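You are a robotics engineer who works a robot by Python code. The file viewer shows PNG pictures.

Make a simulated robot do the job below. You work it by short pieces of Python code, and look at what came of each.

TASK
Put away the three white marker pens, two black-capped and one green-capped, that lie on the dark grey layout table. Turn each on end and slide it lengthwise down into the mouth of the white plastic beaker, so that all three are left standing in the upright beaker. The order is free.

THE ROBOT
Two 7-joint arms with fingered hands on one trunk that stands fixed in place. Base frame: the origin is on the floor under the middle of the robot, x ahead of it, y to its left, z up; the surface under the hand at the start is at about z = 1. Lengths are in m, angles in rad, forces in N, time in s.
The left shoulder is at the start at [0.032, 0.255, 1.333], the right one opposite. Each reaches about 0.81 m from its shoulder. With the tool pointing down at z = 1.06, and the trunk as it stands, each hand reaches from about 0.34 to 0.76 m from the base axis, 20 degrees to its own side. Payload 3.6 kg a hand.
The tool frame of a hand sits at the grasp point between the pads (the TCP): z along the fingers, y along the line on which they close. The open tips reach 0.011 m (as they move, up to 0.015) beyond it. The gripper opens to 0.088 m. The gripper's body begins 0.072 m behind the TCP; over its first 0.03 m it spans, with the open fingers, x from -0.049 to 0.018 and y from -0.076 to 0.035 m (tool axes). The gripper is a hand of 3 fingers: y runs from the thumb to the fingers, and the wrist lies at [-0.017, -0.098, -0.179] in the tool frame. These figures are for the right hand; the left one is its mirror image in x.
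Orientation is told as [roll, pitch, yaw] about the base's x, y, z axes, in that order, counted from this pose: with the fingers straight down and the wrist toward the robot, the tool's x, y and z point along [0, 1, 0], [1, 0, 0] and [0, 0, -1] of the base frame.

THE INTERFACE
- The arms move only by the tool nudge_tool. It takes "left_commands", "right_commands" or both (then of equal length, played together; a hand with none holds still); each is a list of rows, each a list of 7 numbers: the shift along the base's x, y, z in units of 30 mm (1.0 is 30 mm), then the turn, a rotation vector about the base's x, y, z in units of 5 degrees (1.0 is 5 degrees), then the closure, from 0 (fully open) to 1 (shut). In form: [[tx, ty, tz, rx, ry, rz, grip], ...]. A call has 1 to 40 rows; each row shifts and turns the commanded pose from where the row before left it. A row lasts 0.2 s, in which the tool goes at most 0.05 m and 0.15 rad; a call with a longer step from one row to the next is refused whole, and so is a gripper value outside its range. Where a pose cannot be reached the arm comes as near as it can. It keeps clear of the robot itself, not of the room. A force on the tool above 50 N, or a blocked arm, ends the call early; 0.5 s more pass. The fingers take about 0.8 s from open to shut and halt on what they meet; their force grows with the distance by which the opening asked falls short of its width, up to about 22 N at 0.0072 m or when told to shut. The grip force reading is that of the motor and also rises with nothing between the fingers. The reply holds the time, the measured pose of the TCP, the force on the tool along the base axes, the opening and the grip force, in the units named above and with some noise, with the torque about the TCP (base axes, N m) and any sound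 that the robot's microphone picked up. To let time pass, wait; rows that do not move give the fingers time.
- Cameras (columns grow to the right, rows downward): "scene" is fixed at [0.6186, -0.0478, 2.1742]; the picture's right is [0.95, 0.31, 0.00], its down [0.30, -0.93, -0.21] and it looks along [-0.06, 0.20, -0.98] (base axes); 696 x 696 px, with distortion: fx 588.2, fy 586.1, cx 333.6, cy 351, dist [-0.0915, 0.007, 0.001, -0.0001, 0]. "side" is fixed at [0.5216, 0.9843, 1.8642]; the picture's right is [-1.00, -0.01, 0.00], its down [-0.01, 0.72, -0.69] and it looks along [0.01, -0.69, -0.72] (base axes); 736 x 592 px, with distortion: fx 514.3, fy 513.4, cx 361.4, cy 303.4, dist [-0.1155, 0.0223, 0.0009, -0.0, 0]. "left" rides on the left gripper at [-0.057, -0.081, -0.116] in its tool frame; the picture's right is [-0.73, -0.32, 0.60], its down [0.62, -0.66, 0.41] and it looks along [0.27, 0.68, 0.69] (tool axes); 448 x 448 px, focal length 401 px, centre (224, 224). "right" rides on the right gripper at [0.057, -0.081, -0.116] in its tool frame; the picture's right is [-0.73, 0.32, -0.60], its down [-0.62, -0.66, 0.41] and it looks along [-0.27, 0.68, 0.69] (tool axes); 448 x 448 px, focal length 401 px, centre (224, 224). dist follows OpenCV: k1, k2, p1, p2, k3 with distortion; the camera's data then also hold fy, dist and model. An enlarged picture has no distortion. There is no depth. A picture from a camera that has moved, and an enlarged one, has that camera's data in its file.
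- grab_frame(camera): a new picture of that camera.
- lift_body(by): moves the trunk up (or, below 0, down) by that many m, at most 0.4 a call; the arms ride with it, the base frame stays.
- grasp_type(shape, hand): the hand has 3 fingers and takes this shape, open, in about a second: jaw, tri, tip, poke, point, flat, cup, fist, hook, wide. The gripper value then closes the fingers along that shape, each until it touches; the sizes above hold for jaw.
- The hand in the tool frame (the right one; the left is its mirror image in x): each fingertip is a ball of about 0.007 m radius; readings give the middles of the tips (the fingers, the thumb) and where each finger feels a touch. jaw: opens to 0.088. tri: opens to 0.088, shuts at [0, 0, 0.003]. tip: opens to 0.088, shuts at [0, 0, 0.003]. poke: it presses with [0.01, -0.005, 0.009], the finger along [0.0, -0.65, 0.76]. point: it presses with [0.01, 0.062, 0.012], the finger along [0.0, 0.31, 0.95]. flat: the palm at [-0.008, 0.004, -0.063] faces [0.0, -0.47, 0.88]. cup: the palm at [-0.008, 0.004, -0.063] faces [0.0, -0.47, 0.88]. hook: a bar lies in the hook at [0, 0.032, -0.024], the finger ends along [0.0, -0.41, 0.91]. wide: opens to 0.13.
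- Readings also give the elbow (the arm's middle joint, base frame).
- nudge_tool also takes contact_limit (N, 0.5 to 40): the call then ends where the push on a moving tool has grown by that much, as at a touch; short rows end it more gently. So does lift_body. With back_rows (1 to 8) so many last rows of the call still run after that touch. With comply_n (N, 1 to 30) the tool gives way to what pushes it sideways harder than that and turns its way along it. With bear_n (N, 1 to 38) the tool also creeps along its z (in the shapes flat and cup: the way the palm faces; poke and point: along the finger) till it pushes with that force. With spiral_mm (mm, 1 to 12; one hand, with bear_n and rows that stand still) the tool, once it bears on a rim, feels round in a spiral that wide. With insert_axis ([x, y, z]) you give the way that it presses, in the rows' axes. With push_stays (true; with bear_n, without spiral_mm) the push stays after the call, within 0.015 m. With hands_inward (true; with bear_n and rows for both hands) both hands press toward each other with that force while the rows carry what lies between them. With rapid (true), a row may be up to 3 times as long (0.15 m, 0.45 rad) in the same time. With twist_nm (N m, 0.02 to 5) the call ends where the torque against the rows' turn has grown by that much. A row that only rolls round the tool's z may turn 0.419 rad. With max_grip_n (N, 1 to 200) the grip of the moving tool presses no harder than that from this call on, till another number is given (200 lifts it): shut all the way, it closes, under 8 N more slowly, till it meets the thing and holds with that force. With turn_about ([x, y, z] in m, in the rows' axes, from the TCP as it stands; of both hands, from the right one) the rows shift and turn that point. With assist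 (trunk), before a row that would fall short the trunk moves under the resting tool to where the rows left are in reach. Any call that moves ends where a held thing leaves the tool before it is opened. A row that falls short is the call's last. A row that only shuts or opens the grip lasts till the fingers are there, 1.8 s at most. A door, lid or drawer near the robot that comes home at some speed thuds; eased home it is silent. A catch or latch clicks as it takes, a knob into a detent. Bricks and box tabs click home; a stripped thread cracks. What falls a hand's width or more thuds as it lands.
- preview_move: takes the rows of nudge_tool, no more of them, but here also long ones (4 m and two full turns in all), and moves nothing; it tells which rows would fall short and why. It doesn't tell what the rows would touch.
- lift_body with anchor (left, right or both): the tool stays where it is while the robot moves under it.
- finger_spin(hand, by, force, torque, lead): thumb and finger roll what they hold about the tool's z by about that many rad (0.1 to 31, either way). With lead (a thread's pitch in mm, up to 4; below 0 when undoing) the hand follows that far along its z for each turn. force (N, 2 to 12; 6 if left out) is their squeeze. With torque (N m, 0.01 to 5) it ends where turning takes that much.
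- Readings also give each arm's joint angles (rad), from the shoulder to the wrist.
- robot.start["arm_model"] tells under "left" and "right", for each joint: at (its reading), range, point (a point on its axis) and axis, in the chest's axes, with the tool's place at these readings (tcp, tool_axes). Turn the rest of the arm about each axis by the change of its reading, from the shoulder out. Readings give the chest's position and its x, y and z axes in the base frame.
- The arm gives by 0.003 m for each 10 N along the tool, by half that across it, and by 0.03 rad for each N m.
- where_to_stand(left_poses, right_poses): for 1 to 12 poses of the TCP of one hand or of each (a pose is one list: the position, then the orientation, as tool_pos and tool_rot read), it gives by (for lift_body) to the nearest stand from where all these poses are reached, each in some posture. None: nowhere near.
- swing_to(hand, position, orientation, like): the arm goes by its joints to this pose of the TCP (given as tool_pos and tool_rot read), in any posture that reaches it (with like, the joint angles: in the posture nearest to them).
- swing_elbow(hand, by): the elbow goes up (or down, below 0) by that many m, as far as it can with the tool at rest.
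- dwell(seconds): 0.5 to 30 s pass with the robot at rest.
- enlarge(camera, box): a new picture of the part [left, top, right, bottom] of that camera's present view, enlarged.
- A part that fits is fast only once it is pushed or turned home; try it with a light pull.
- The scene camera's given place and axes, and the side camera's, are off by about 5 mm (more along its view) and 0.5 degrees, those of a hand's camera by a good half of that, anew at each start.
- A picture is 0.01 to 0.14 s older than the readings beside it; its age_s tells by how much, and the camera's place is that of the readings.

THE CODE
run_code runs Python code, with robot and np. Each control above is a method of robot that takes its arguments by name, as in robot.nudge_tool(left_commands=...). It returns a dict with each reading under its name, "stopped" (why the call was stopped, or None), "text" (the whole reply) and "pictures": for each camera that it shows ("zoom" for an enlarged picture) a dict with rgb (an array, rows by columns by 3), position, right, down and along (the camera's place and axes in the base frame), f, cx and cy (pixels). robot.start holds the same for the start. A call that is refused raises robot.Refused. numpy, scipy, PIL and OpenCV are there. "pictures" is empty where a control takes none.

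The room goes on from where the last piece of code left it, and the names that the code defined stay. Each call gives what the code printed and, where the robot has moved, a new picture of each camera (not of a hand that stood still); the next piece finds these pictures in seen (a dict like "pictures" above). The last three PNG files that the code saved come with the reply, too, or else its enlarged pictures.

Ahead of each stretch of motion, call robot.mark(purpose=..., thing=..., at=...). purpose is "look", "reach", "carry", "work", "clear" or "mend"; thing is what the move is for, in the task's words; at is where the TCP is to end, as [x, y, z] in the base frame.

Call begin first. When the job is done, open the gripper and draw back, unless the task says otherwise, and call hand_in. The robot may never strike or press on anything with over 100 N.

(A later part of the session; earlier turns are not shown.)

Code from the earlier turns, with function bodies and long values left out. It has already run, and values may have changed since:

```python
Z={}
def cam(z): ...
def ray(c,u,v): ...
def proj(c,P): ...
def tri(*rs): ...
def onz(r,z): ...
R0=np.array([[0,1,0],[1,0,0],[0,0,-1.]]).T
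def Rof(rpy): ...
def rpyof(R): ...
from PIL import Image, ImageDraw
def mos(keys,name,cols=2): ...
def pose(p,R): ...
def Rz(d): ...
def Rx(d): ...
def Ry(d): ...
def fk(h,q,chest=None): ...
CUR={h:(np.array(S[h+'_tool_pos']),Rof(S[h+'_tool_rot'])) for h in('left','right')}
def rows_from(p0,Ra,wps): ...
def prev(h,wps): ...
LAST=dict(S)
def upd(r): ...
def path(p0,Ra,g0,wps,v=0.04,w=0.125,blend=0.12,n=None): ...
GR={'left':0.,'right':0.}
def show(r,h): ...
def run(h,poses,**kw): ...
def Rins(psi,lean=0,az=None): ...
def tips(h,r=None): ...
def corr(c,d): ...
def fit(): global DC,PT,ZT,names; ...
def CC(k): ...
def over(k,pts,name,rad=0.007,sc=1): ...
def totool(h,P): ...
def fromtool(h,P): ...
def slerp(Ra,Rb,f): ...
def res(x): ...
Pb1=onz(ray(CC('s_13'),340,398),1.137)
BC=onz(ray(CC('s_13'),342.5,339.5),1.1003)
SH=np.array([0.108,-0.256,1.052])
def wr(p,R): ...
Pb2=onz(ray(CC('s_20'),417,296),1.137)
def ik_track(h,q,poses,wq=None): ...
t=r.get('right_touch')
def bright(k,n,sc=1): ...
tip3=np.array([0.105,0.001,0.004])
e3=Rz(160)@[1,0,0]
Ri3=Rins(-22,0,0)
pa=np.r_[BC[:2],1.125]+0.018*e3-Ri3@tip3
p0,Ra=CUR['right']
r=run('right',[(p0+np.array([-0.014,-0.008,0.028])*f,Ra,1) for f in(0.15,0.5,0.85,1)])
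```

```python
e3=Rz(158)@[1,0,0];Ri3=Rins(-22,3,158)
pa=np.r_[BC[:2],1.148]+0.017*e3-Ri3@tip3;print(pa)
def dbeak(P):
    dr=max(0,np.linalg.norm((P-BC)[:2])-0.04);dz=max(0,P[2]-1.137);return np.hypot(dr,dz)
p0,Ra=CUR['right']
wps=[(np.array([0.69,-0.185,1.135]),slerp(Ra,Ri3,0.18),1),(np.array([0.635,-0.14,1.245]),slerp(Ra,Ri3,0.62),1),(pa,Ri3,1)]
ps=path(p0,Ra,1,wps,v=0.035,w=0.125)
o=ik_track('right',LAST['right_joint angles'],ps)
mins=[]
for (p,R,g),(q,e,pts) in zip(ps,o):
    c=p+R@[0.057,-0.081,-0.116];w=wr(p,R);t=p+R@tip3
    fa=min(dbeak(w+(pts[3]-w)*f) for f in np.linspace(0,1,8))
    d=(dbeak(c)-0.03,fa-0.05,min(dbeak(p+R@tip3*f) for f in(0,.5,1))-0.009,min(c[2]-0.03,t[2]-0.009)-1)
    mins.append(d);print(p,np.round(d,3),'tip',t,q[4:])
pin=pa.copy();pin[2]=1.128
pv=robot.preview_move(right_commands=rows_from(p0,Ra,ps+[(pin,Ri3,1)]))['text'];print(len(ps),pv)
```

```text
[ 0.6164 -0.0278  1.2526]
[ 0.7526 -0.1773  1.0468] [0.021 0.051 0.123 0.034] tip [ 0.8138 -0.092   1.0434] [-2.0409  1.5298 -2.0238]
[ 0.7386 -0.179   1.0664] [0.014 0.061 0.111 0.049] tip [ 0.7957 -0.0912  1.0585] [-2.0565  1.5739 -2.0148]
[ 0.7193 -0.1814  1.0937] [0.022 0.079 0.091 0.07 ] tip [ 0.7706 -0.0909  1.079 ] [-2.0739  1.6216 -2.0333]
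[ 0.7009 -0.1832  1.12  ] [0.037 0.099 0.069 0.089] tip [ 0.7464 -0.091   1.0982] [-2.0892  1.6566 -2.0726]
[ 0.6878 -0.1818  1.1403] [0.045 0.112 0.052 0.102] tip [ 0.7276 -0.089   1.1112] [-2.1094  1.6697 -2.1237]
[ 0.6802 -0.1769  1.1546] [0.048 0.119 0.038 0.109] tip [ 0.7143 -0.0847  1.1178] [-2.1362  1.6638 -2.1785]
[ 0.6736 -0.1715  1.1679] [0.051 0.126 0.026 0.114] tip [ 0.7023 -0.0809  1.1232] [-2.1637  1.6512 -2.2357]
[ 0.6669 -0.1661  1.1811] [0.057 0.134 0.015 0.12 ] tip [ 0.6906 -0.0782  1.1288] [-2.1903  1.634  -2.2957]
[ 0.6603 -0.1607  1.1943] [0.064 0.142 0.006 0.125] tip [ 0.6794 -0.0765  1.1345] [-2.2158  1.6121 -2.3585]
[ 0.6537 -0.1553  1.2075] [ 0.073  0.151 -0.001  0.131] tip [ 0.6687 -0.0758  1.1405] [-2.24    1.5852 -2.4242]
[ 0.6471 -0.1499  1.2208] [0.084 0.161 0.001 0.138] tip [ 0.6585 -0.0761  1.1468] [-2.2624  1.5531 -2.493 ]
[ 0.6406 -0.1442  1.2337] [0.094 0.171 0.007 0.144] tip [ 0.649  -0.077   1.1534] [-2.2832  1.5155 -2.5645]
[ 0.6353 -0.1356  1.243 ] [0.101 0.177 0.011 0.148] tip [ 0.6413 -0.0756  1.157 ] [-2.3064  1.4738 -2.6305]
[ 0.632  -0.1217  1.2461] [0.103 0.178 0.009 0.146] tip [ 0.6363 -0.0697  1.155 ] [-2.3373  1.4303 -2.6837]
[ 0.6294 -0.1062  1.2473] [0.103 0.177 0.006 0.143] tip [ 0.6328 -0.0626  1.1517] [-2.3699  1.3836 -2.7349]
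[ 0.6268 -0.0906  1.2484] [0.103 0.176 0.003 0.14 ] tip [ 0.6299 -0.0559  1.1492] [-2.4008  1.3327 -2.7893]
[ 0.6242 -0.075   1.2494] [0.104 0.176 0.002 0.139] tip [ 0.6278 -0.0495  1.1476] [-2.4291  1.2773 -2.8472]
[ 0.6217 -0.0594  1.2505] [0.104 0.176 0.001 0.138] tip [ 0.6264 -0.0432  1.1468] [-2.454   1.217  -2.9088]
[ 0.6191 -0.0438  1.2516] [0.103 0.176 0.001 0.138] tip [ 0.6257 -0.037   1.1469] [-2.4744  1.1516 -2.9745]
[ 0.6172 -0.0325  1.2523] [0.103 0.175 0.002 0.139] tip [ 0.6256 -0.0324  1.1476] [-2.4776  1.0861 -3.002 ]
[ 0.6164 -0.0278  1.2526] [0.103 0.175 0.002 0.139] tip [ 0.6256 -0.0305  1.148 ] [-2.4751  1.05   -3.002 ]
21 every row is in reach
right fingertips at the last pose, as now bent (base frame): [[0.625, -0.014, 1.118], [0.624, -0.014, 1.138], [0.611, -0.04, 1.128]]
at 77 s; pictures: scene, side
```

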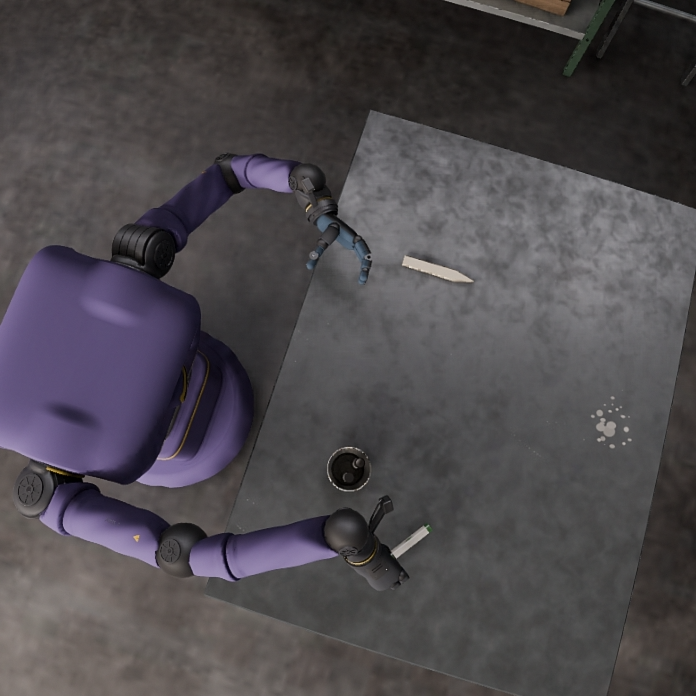

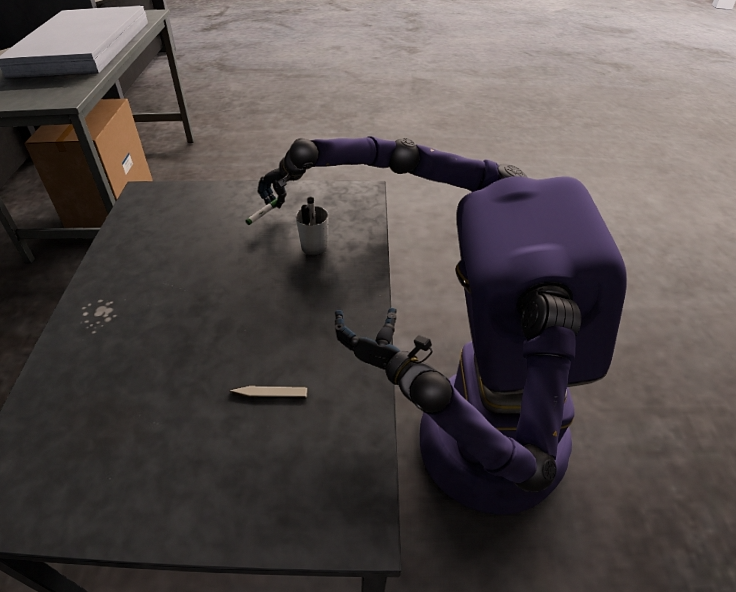

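```python
e3=Rz(160)@[1,0,0];Ri3=Rins(-25,3,160)
pa=np.r_[BC[:2],1.15]+0.017*e3-Ri3@tip3;print(pa)
p0,Ra=CUR['right']
wps=[(np.array([0.70,-0.21,1.135]),slerp(Ra,Ri3,0.17),1),(np.array([0.63,-0.165,1.262]),slerp(Ra,Ri3,0.62),1),(pa+[-0.006,-0.02,0.01],slerp(Ra,Ri3,0.97),1),(pa,Ri3,1)]
ps=path(p0,Ra,1,wps,v=0.035,w=0.125)
o=ik_track('right',LAST['right_joint angles'],ps)
ok=True
for (p,R,g),(q,e,pts) in zip(ps,o):
    c=p+R@[0.057,-0.081,-0.116];w=wr(p,R);t=p+R@tip3
    d=(dbeak(c)-0.03,min(np.linalg.norm(t-Pb1),np.linalg.norm(t-Pb2))-0.018,min(c[2]-0.03,t[2]-0.009)-1,np.linalg.norm(w-SH))
    print(p,np.round(d,3),'tip',t,q[4:])
    if d[0]<0.018 or d[1]<0.008 or (dbeak(t)<0.02 and t[2]<1.145): ok=False
pin=pa.copy();pin[2]=1.128
pv=robot.preview_move(right_commands=rows_from(p0,Ra,ps+[(pin,Ri3,1)]))['text'];print(len(ps),pv,ok)
if ok and pv.startswith('every'):
    robot.mark(purpose='carry',thing='green-capped marker pen',at=[float(a) for a in pin])
    r=run('right',ps)
    Z['s_28']=robot.enlarge(camera='scene',box=[270,410,390,530])
    Z['d_28']=robot.enlarge(camera='side',box=[245,125,415,261])
    Z['l_28']=robot.enlarge(camera='left',box=[268,240,448,420])
```

```text
[ 0.6162 -0.0284  1.2546]
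[ 0.7534 -0.1795  1.0469] [0.023 0.181 0.035 0.587] tip [ 0.8147 -0.0942  1.0435] [-2.0401  1.5273 -2.03  ]
[ 0.7413 -0.1864  1.0668] [0.02  0.162 0.05  0.576] tip [ 0.7988 -0.0987  1.059 ] [-2.0543  1.5662 -2.0322]
[ 0.7246 -0.1959  1.0943] [0.028 0.136 0.071 0.561] tip [ 0.7768 -0.1058  1.08  ] [-2.0712  1.6072 -2.0628]
[ 0.7086 -0.2043  1.1209] [0.042 0.114 0.091 0.547] tip [ 0.7553 -0.1126  1.0998] [-2.0869  1.6359 -2.1116]
[ 0.6962 -0.2061  1.1421] [0.051 0.097 0.105 0.535] tip [ 0.7374 -0.1138  1.1137] [-2.1074  1.648  -2.1662]
[ 0.6872 -0.2018  1.1582] [0.055 0.081 0.113 0.525] tip [ 0.7228 -0.1098  1.1219] [-2.1331  1.6471 -2.2203]
[ 0.6788 -0.1964  1.1734] [0.06  0.067 0.12  0.515] tip [ 0.7091 -0.106   1.1292] [-2.1586  1.6404 -2.2774]
[ 0.6705 -0.191   1.1886] [0.066 0.055 0.128 0.505] tip [ 0.6956 -0.1033  1.1365] [-2.1828  1.6287 -2.3383]
[ 0.6621 -0.1856  1.2038] [0.075 0.046 0.135 0.495] tip [ 0.6826 -0.1016  1.1441] [-2.2055  1.612  -2.4028]
[ 0.6537 -0.1802  1.219 ] [0.086 0.04  0.143 0.485] tip [ 0.67   -0.101   1.1519] [-2.2264  1.5899 -2.4711]
[ 0.6453 -0.1749  1.2342] [0.098 0.039 0.151 0.475] tip [ 0.658  -0.1013  1.1602] [-2.2449  1.5623 -2.5433]
[ 0.6371 -0.1691  1.249 ] [0.11  0.042 0.16  0.466] tip [ 0.6467 -0.1022  1.1686] [-2.2612  1.529  -2.6186]
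[ 0.6304 -0.1598  1.2595] [0.119 0.043 0.164 0.458] tip [ 0.6376 -0.1002  1.1733] [-2.2804  1.4916 -2.6865]
[ 0.6265 -0.1439  1.2624] [0.119 0.037 0.162 0.449] tip [ 0.6319 -0.0924  1.171 ] [-2.3089  1.4528 -2.7374]
[ 0.6234 -0.1261  1.2629] [0.118 0.029 0.158 0.442] tip [ 0.6277 -0.0831  1.1671] [-2.3397  1.4111 -2.7855]
[ 0.6203 -0.1081  1.2633] [0.118 0.022 0.155 0.436] tip [ 0.6243 -0.0742  1.1639] [-2.3688  1.3655 -2.837 ]
[ 0.6173 -0.0902  1.2637] [0.118 0.018 0.153 0.431] tip [ 0.6216 -0.0655  1.1616] [-2.3956  1.3155 -2.8923]
[ 0.6143 -0.0722  1.264 ] [0.117 0.016 0.151 0.426] tip [ 0.6197 -0.057   1.1602] [-2.4192  1.2609 -2.9516]
[ 0.6126 -0.053   1.2628] [0.115 0.015 0.149 0.424] tip [ 0.6196 -0.0471  1.1581] [-2.4386  1.1968 -3.002 ]
[ 0.6146 -0.0361  1.2577] [0.108 0.012 0.144 0.426] tip [ 0.6231 -0.0364  1.153 ] [-2.4488  1.1323 -3.002 ]
[ 0.6162 -0.0284  1.2546] [0.104 0.013 0.141 0.427] tip [ 0.6254 -0.031   1.15  ] [-2.4571  1.1083 -3.002 ]
21 every row is in reach
right fingertips at the last pose, as now bent (base frame): [[0.625, -0.015, 1.118], [0.624, -0.015, 1.138], [0.611, -0.041, 1.127]] True
stopped: None t 84.1
  right tool_pos [0.6168, -0.0265, 1.2561]
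  right tool_rot [-1.614, -0.004, 1.135]
  right contact_force [-0.7, -0.4, -0.4]
  right width 0.0174
  right grip_force 10.7
  right fingertips [[0.0116, 0.015, 0.0028], [-0.0105, 0.0151, 0.0025], [0.0005, -0.0133, 0.0028]]
  right joint angles [2.656, 0.284, -1.848, 1.77, -2.442, 1.114, -3.009]
  right elbow [0.3166, -0.3136, 1.2809]
  right_touch [[0.0102, 0.0105, 0.0027], [-0.0102, 0.0097, 0.0031], [-0.0007, -0.0081, 0.0014]]
at 84 s; pictures: scene, right, side, 241_zoom.png, 242_zoom.png, 243_zoom.png
```

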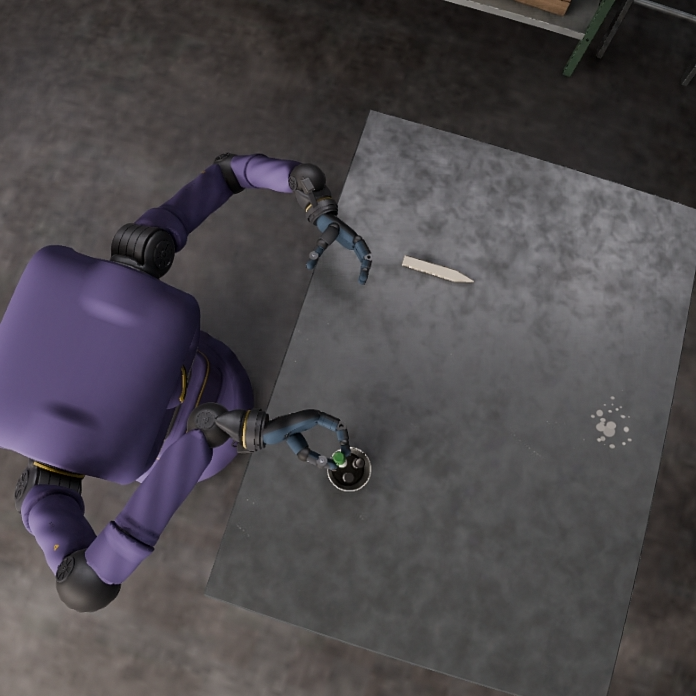

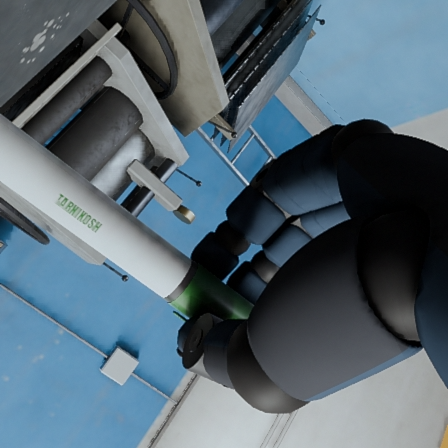

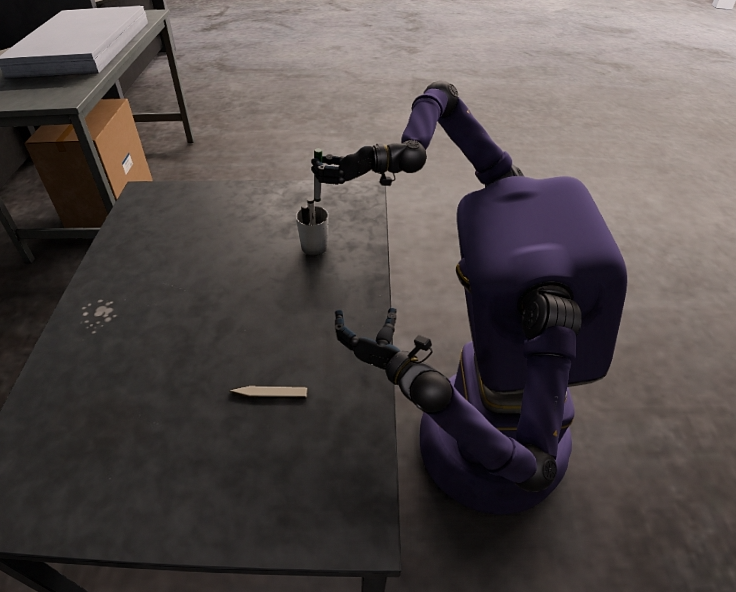

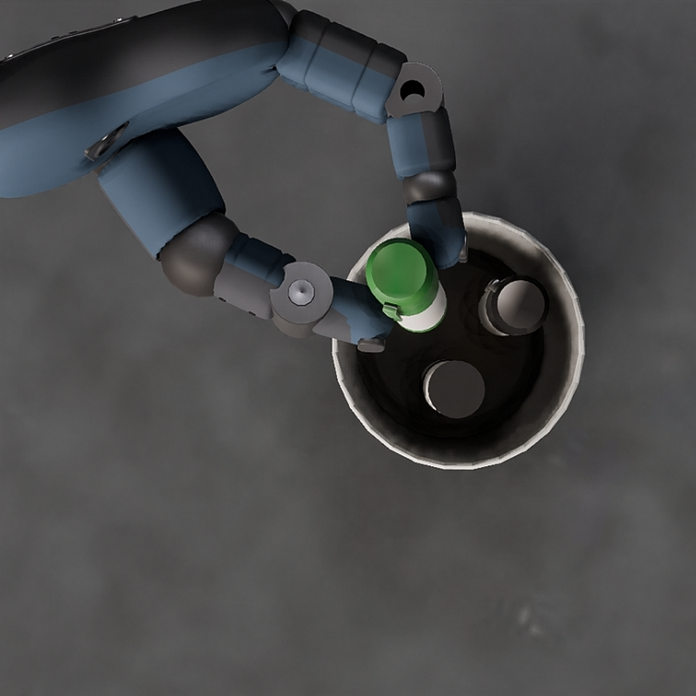

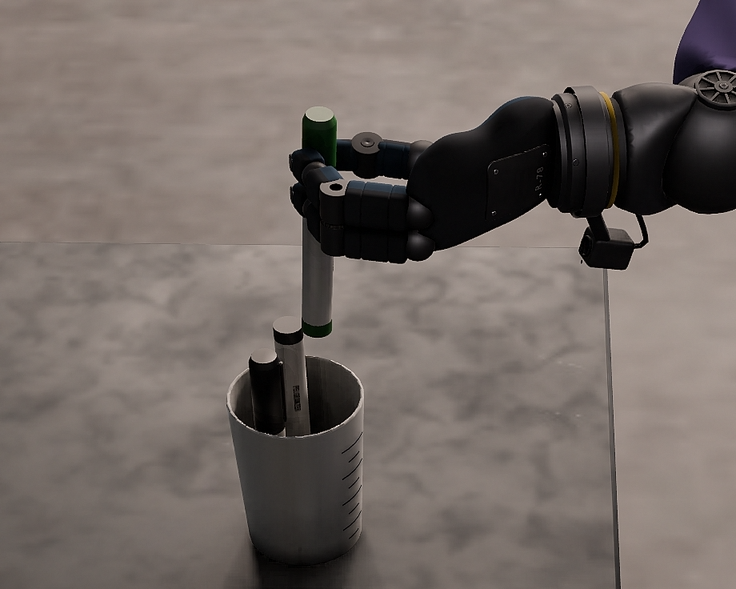

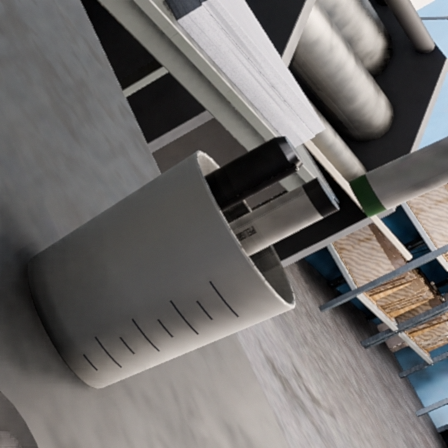

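```python
top,e=tri(ray(CC('s_28'),399,265),ray(CC('d_28'),319,114));print(top,e,totool('right',top))
bot,e=tri(ray(CC('s_28'),420,306),ray(CC('d_28'),317,329),ray(CC('l_28'),360,198));print(bot,e,totool('right',bot),np.linalg.norm(top-bot))
rb=np.linalg.norm((bot-BC)[:2]);d1=np.linalg.norm((bot-Pb1)[:2]);d2=np.linalg.norm((bot-Pb2)[:2]);print(rb,d1,d2)
p0,Ra=CUR['right']
pin=np.r_[p0[:2],1.128]
fr=[0.04,0.14,0.28,0.43,0.58,0.71,0.82,0.91,0.97,1.0]
ps=[(p0+(pin-p0)*f,Ra,1) for f in fr]
pv=robot.preview_move(right_commands=rows_from(p0,Ra,ps))['text'];print(pv)
if pv.startswith('every') and rb<0.02 and min(d1,d2)>0.024:
    robot.mark(purpose='carry',thing='green-capped marker pen',at=[float(a) for a in pin])
    r=run('right',ps)
    Z['s_29']=robot.enlarge(camera='scene',box=[270,410,390,530])
    if r['stopped'] is None and r['right_width']>0.015 and np.linalg.norm(r['right_contact_force'])<2 and np.linalg.norm(CUR['right'][0]-pin)<0.004:
        robot.mark(purpose='clear',thing='green-capped marker pen',at=[float(a) for a in CUR['right'][0]+[-0.02,0,0.06]])
        r=upd(robot.nudge_tool(right_commands=[[0,0,0,0,0,0,0.75],[0,0,0,0,0,0,0.68],[0,0,0,0,0,0,0.62]]));GR['right']=0.62;show(r,'right')
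    Z['s_30']=robot.enlarge(camera='scene',box=[270,410,390,530])
    Z['d_30']=robot.enlarge(camera='side',box=[265,165,415,285])
```

```text
[ 0.6162 -0.0255  1.2883] [0.0001, 0.0001] [-0.0323  0.0008  0.0004]
[ 0.6259 -0.0309  1.1525] [0.0005, 0.001, 0.0009] [ 0.1039 -0.0005  0.0056] 0.13628494122145843
0.0165786990958977 0.027427294817302036 0.030935740915590672
every row is in reach
right fingertips at the last pose, as now bent (base frame): [[0.625, -0.015, 1.116], [0.624, -0.015, 1.136], [0.612, -0.04, 1.126]]
stopped: None t 88.6
  right tool_pos [0.6161, -0.0267, 1.1254]
  right tool_rot [-1.613, -0.004, 1.135]
  right contact_force [-0.8, -0.5, 0.3]
  right width 0.0174
  right grip_force 10.8
  right fingertips [[0.0116, 0.015, 0.0028], [-0.0105, 0.0151, 0.0025], [0.0005, -0.0133, 0.0028]]
  right joint angles [2.567, 0.215, -2.075, 1.983, -2.716, 1.258, -2.627]
  right elbow [0.3415, -0.2933, 1.2587]
  right_touch [[0.0102, 0.0102, 0.0027], [-0.0102, 0.0104, 0.0027], [-0.0004, -0.0081, 0.0013]]
stopped: None t 90.5
  right tool_pos [0.6157, -0.027, 1.1251]
  right tool_rot [-1.613, -0.004, 1.135]
  right contact_force [0.0, -0.3, 0.8]
  right width 0.035
  right grip_force 0.0
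  right fingertips [[0.01, 0.024, 0.003], [-0.0101, 0.0246, 0.0028], [0.0005, -0.0249, 0.0018]]
  right joint angles [2.566, 0.215, -2.075, 1.984, -2.716, 1.26, -2.627]
  right elbow [0.3415, -0.2933, 1.2587]
at 91 s; pictures: scene, right, side, 247_zoom.png, 249_zoom.png, 250_zoom.png
```

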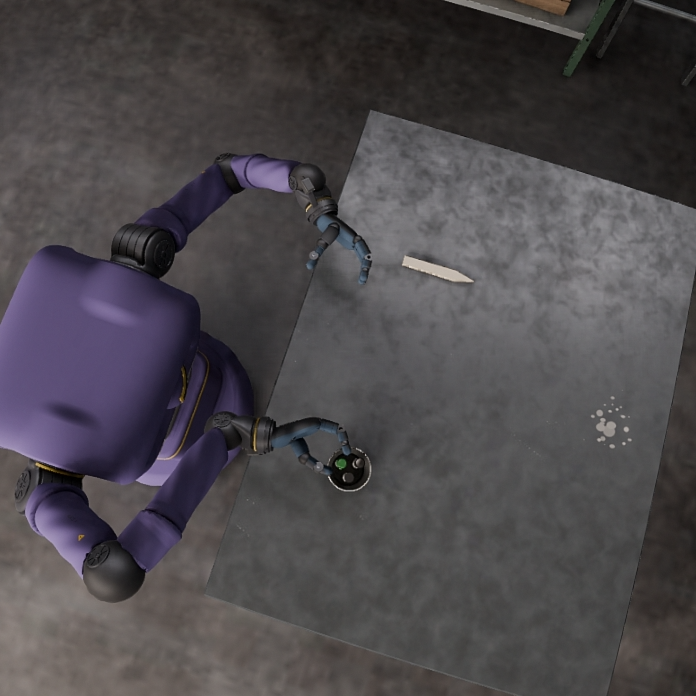

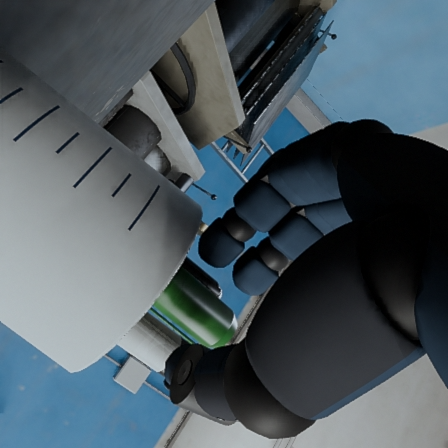

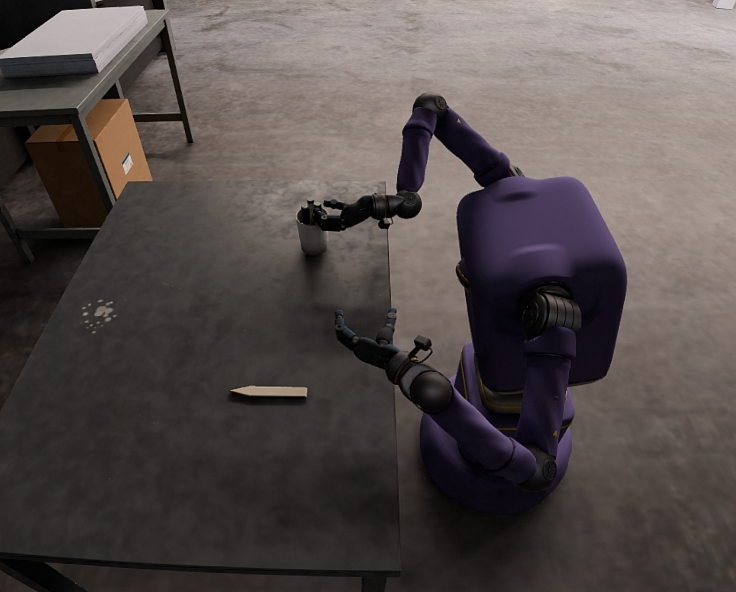

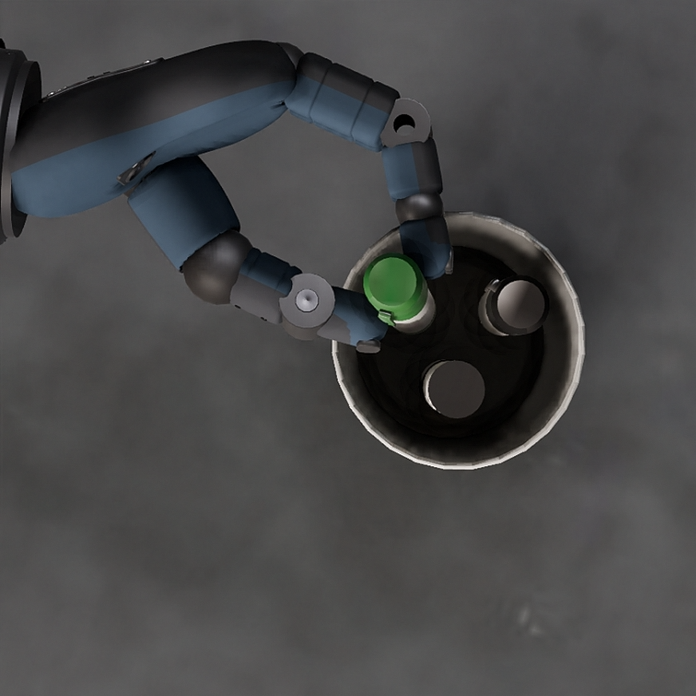

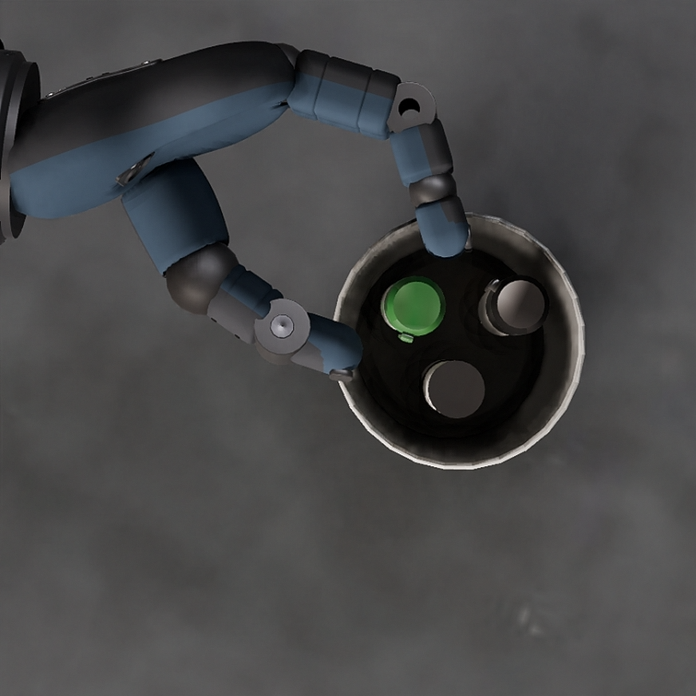

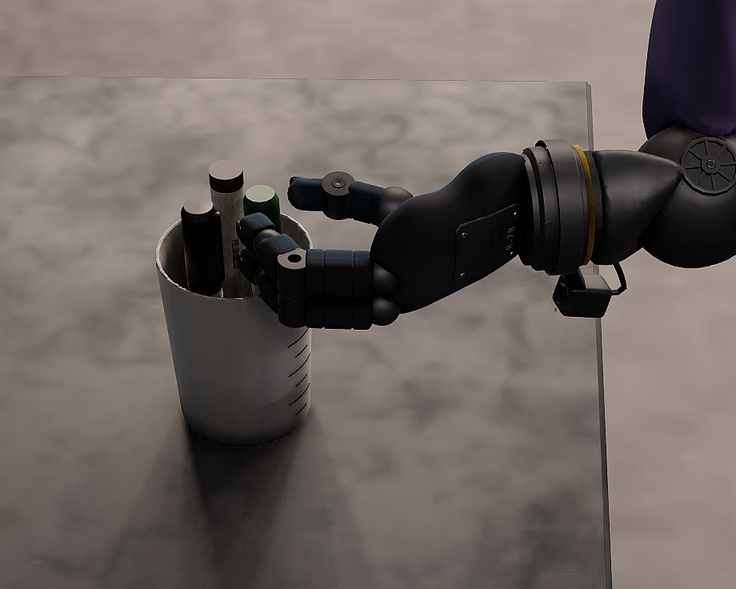

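```python
p0,Ra=CUR['right']
PE=np.array([0.55,-0.16,1.27])
ps=path(p0,Ra,0.62,[(p0-0.018*Ra[:,2]+[0,0,0.055],Ra,0.52),(PE,slerp(Ra,R0,0.4),0.0)],v=0.035)
for p,R,g in ps: print(p,round(g,2))
pv=robot.preview_move(right_commands=rows_from(p0,Ra,ps))['text'];print(pv)
if pv.startswith('every'):
    robot.mark(purpose='clear',thing='green-capped marker pen',at=[float(a) for a in PE])
    r=run('right',ps)
    Z['s_31']=robot.enlarge(camera='scene',box=[300,420,400,520])
    Z['d_31']=robot.enlarge(camera='side',box=[255,180,365,268])
    Z['l_31']=robot.enlarge(camera='left',box=[268,260,428,420])
```

```text
[ 0.6128 -0.0257  1.1346] 0.6
[ 0.606  -0.0236  1.1568] 0.56
[ 0.5972 -0.0297  1.1817] 0.49
[ 0.5892 -0.0487  1.1981] 0.41
[ 0.5814 -0.0708  1.2125] 0.33
[ 0.5736 -0.093   1.2268] 0.25
[ 0.5658 -0.1152  1.2411] 0.17
[ 0.558  -0.1374  1.2554] 0.08
[ 0.5523 -0.1533  1.2657] 0.02
[ 0.55 -0.16  1.27] 0.0
every row is in reach
right fingertips at the last pose, as now bent (base frame): [[0.568, -0.142, 1.267], [0.572, -0.153, 1.283], [0.533, -0.178, 1.263]]
stopped: None t 95.7
  right tool_pos [0.5512, -0.1594, 1.271]
  right tool_rot [-0.982, -0.238, 0.695]
  right contact_force [-0.4, -0.7, 0.9]
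  right width 0.0818
  right grip_force 0.1
  right fingertips [[0.0098, 0.0509, 0.0026], [-0.0102, 0.0504, 0.0032], [-0.0002, -0.0507, 0.0012]]
  right joint angles [2.768, 0.552, -1.681, 1.801, -1.918, 1.436, -2.827]
  right elbow [0.2697, -0.3926, 1.281]
at 96 s; pictures: scene, right, side, 254_zoom.png, 255_zoom.png, 256_zoom.png
```

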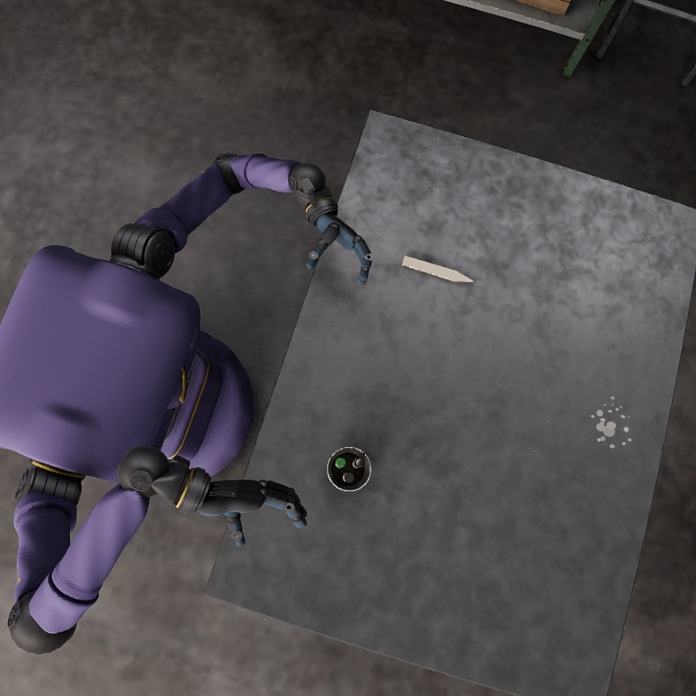

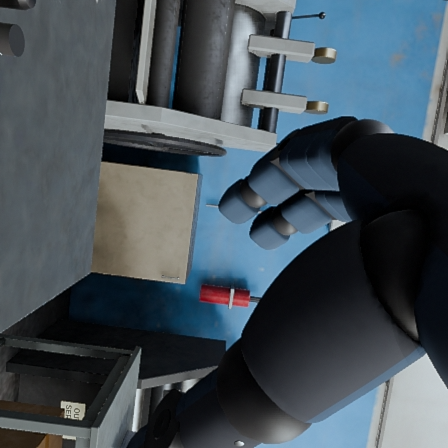

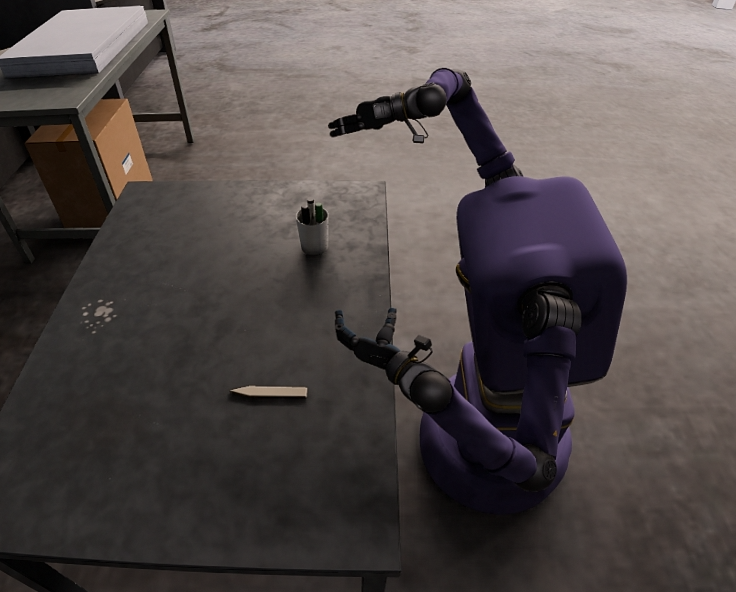

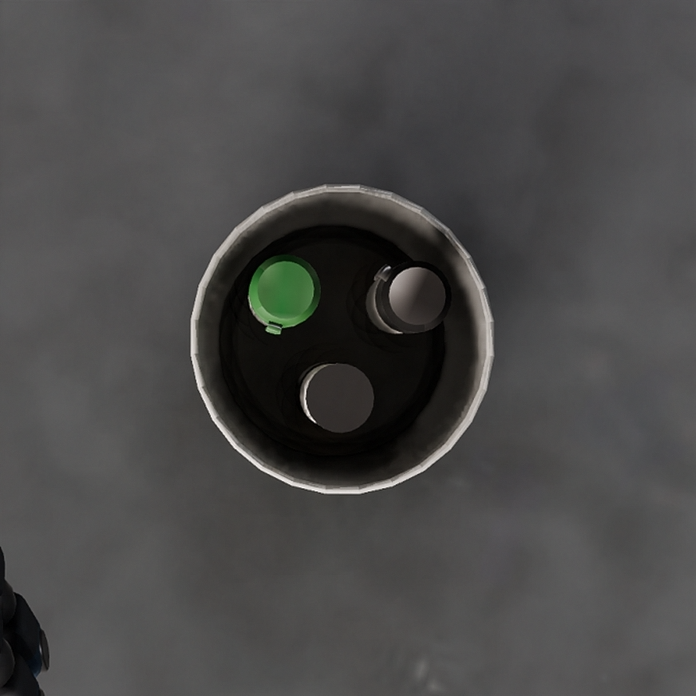

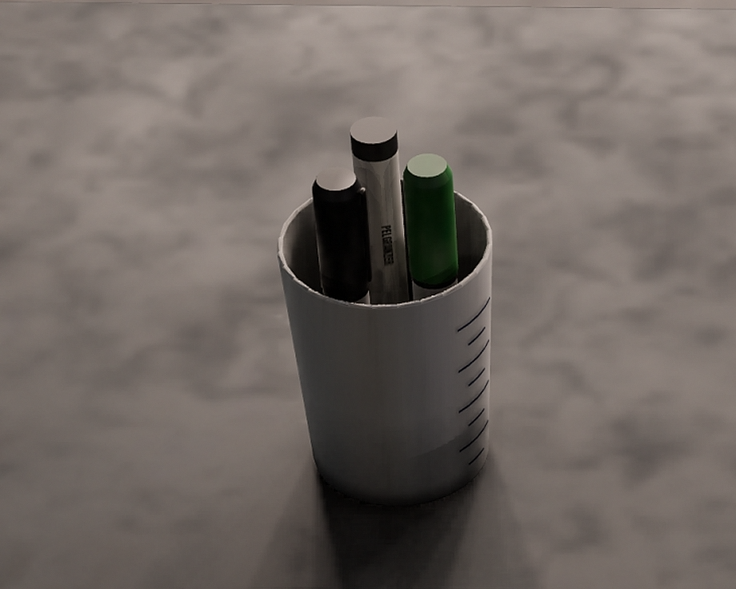

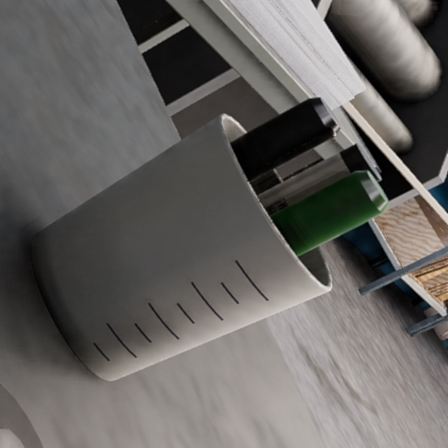

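Request:
hand_in()

```text
Handed in.
```

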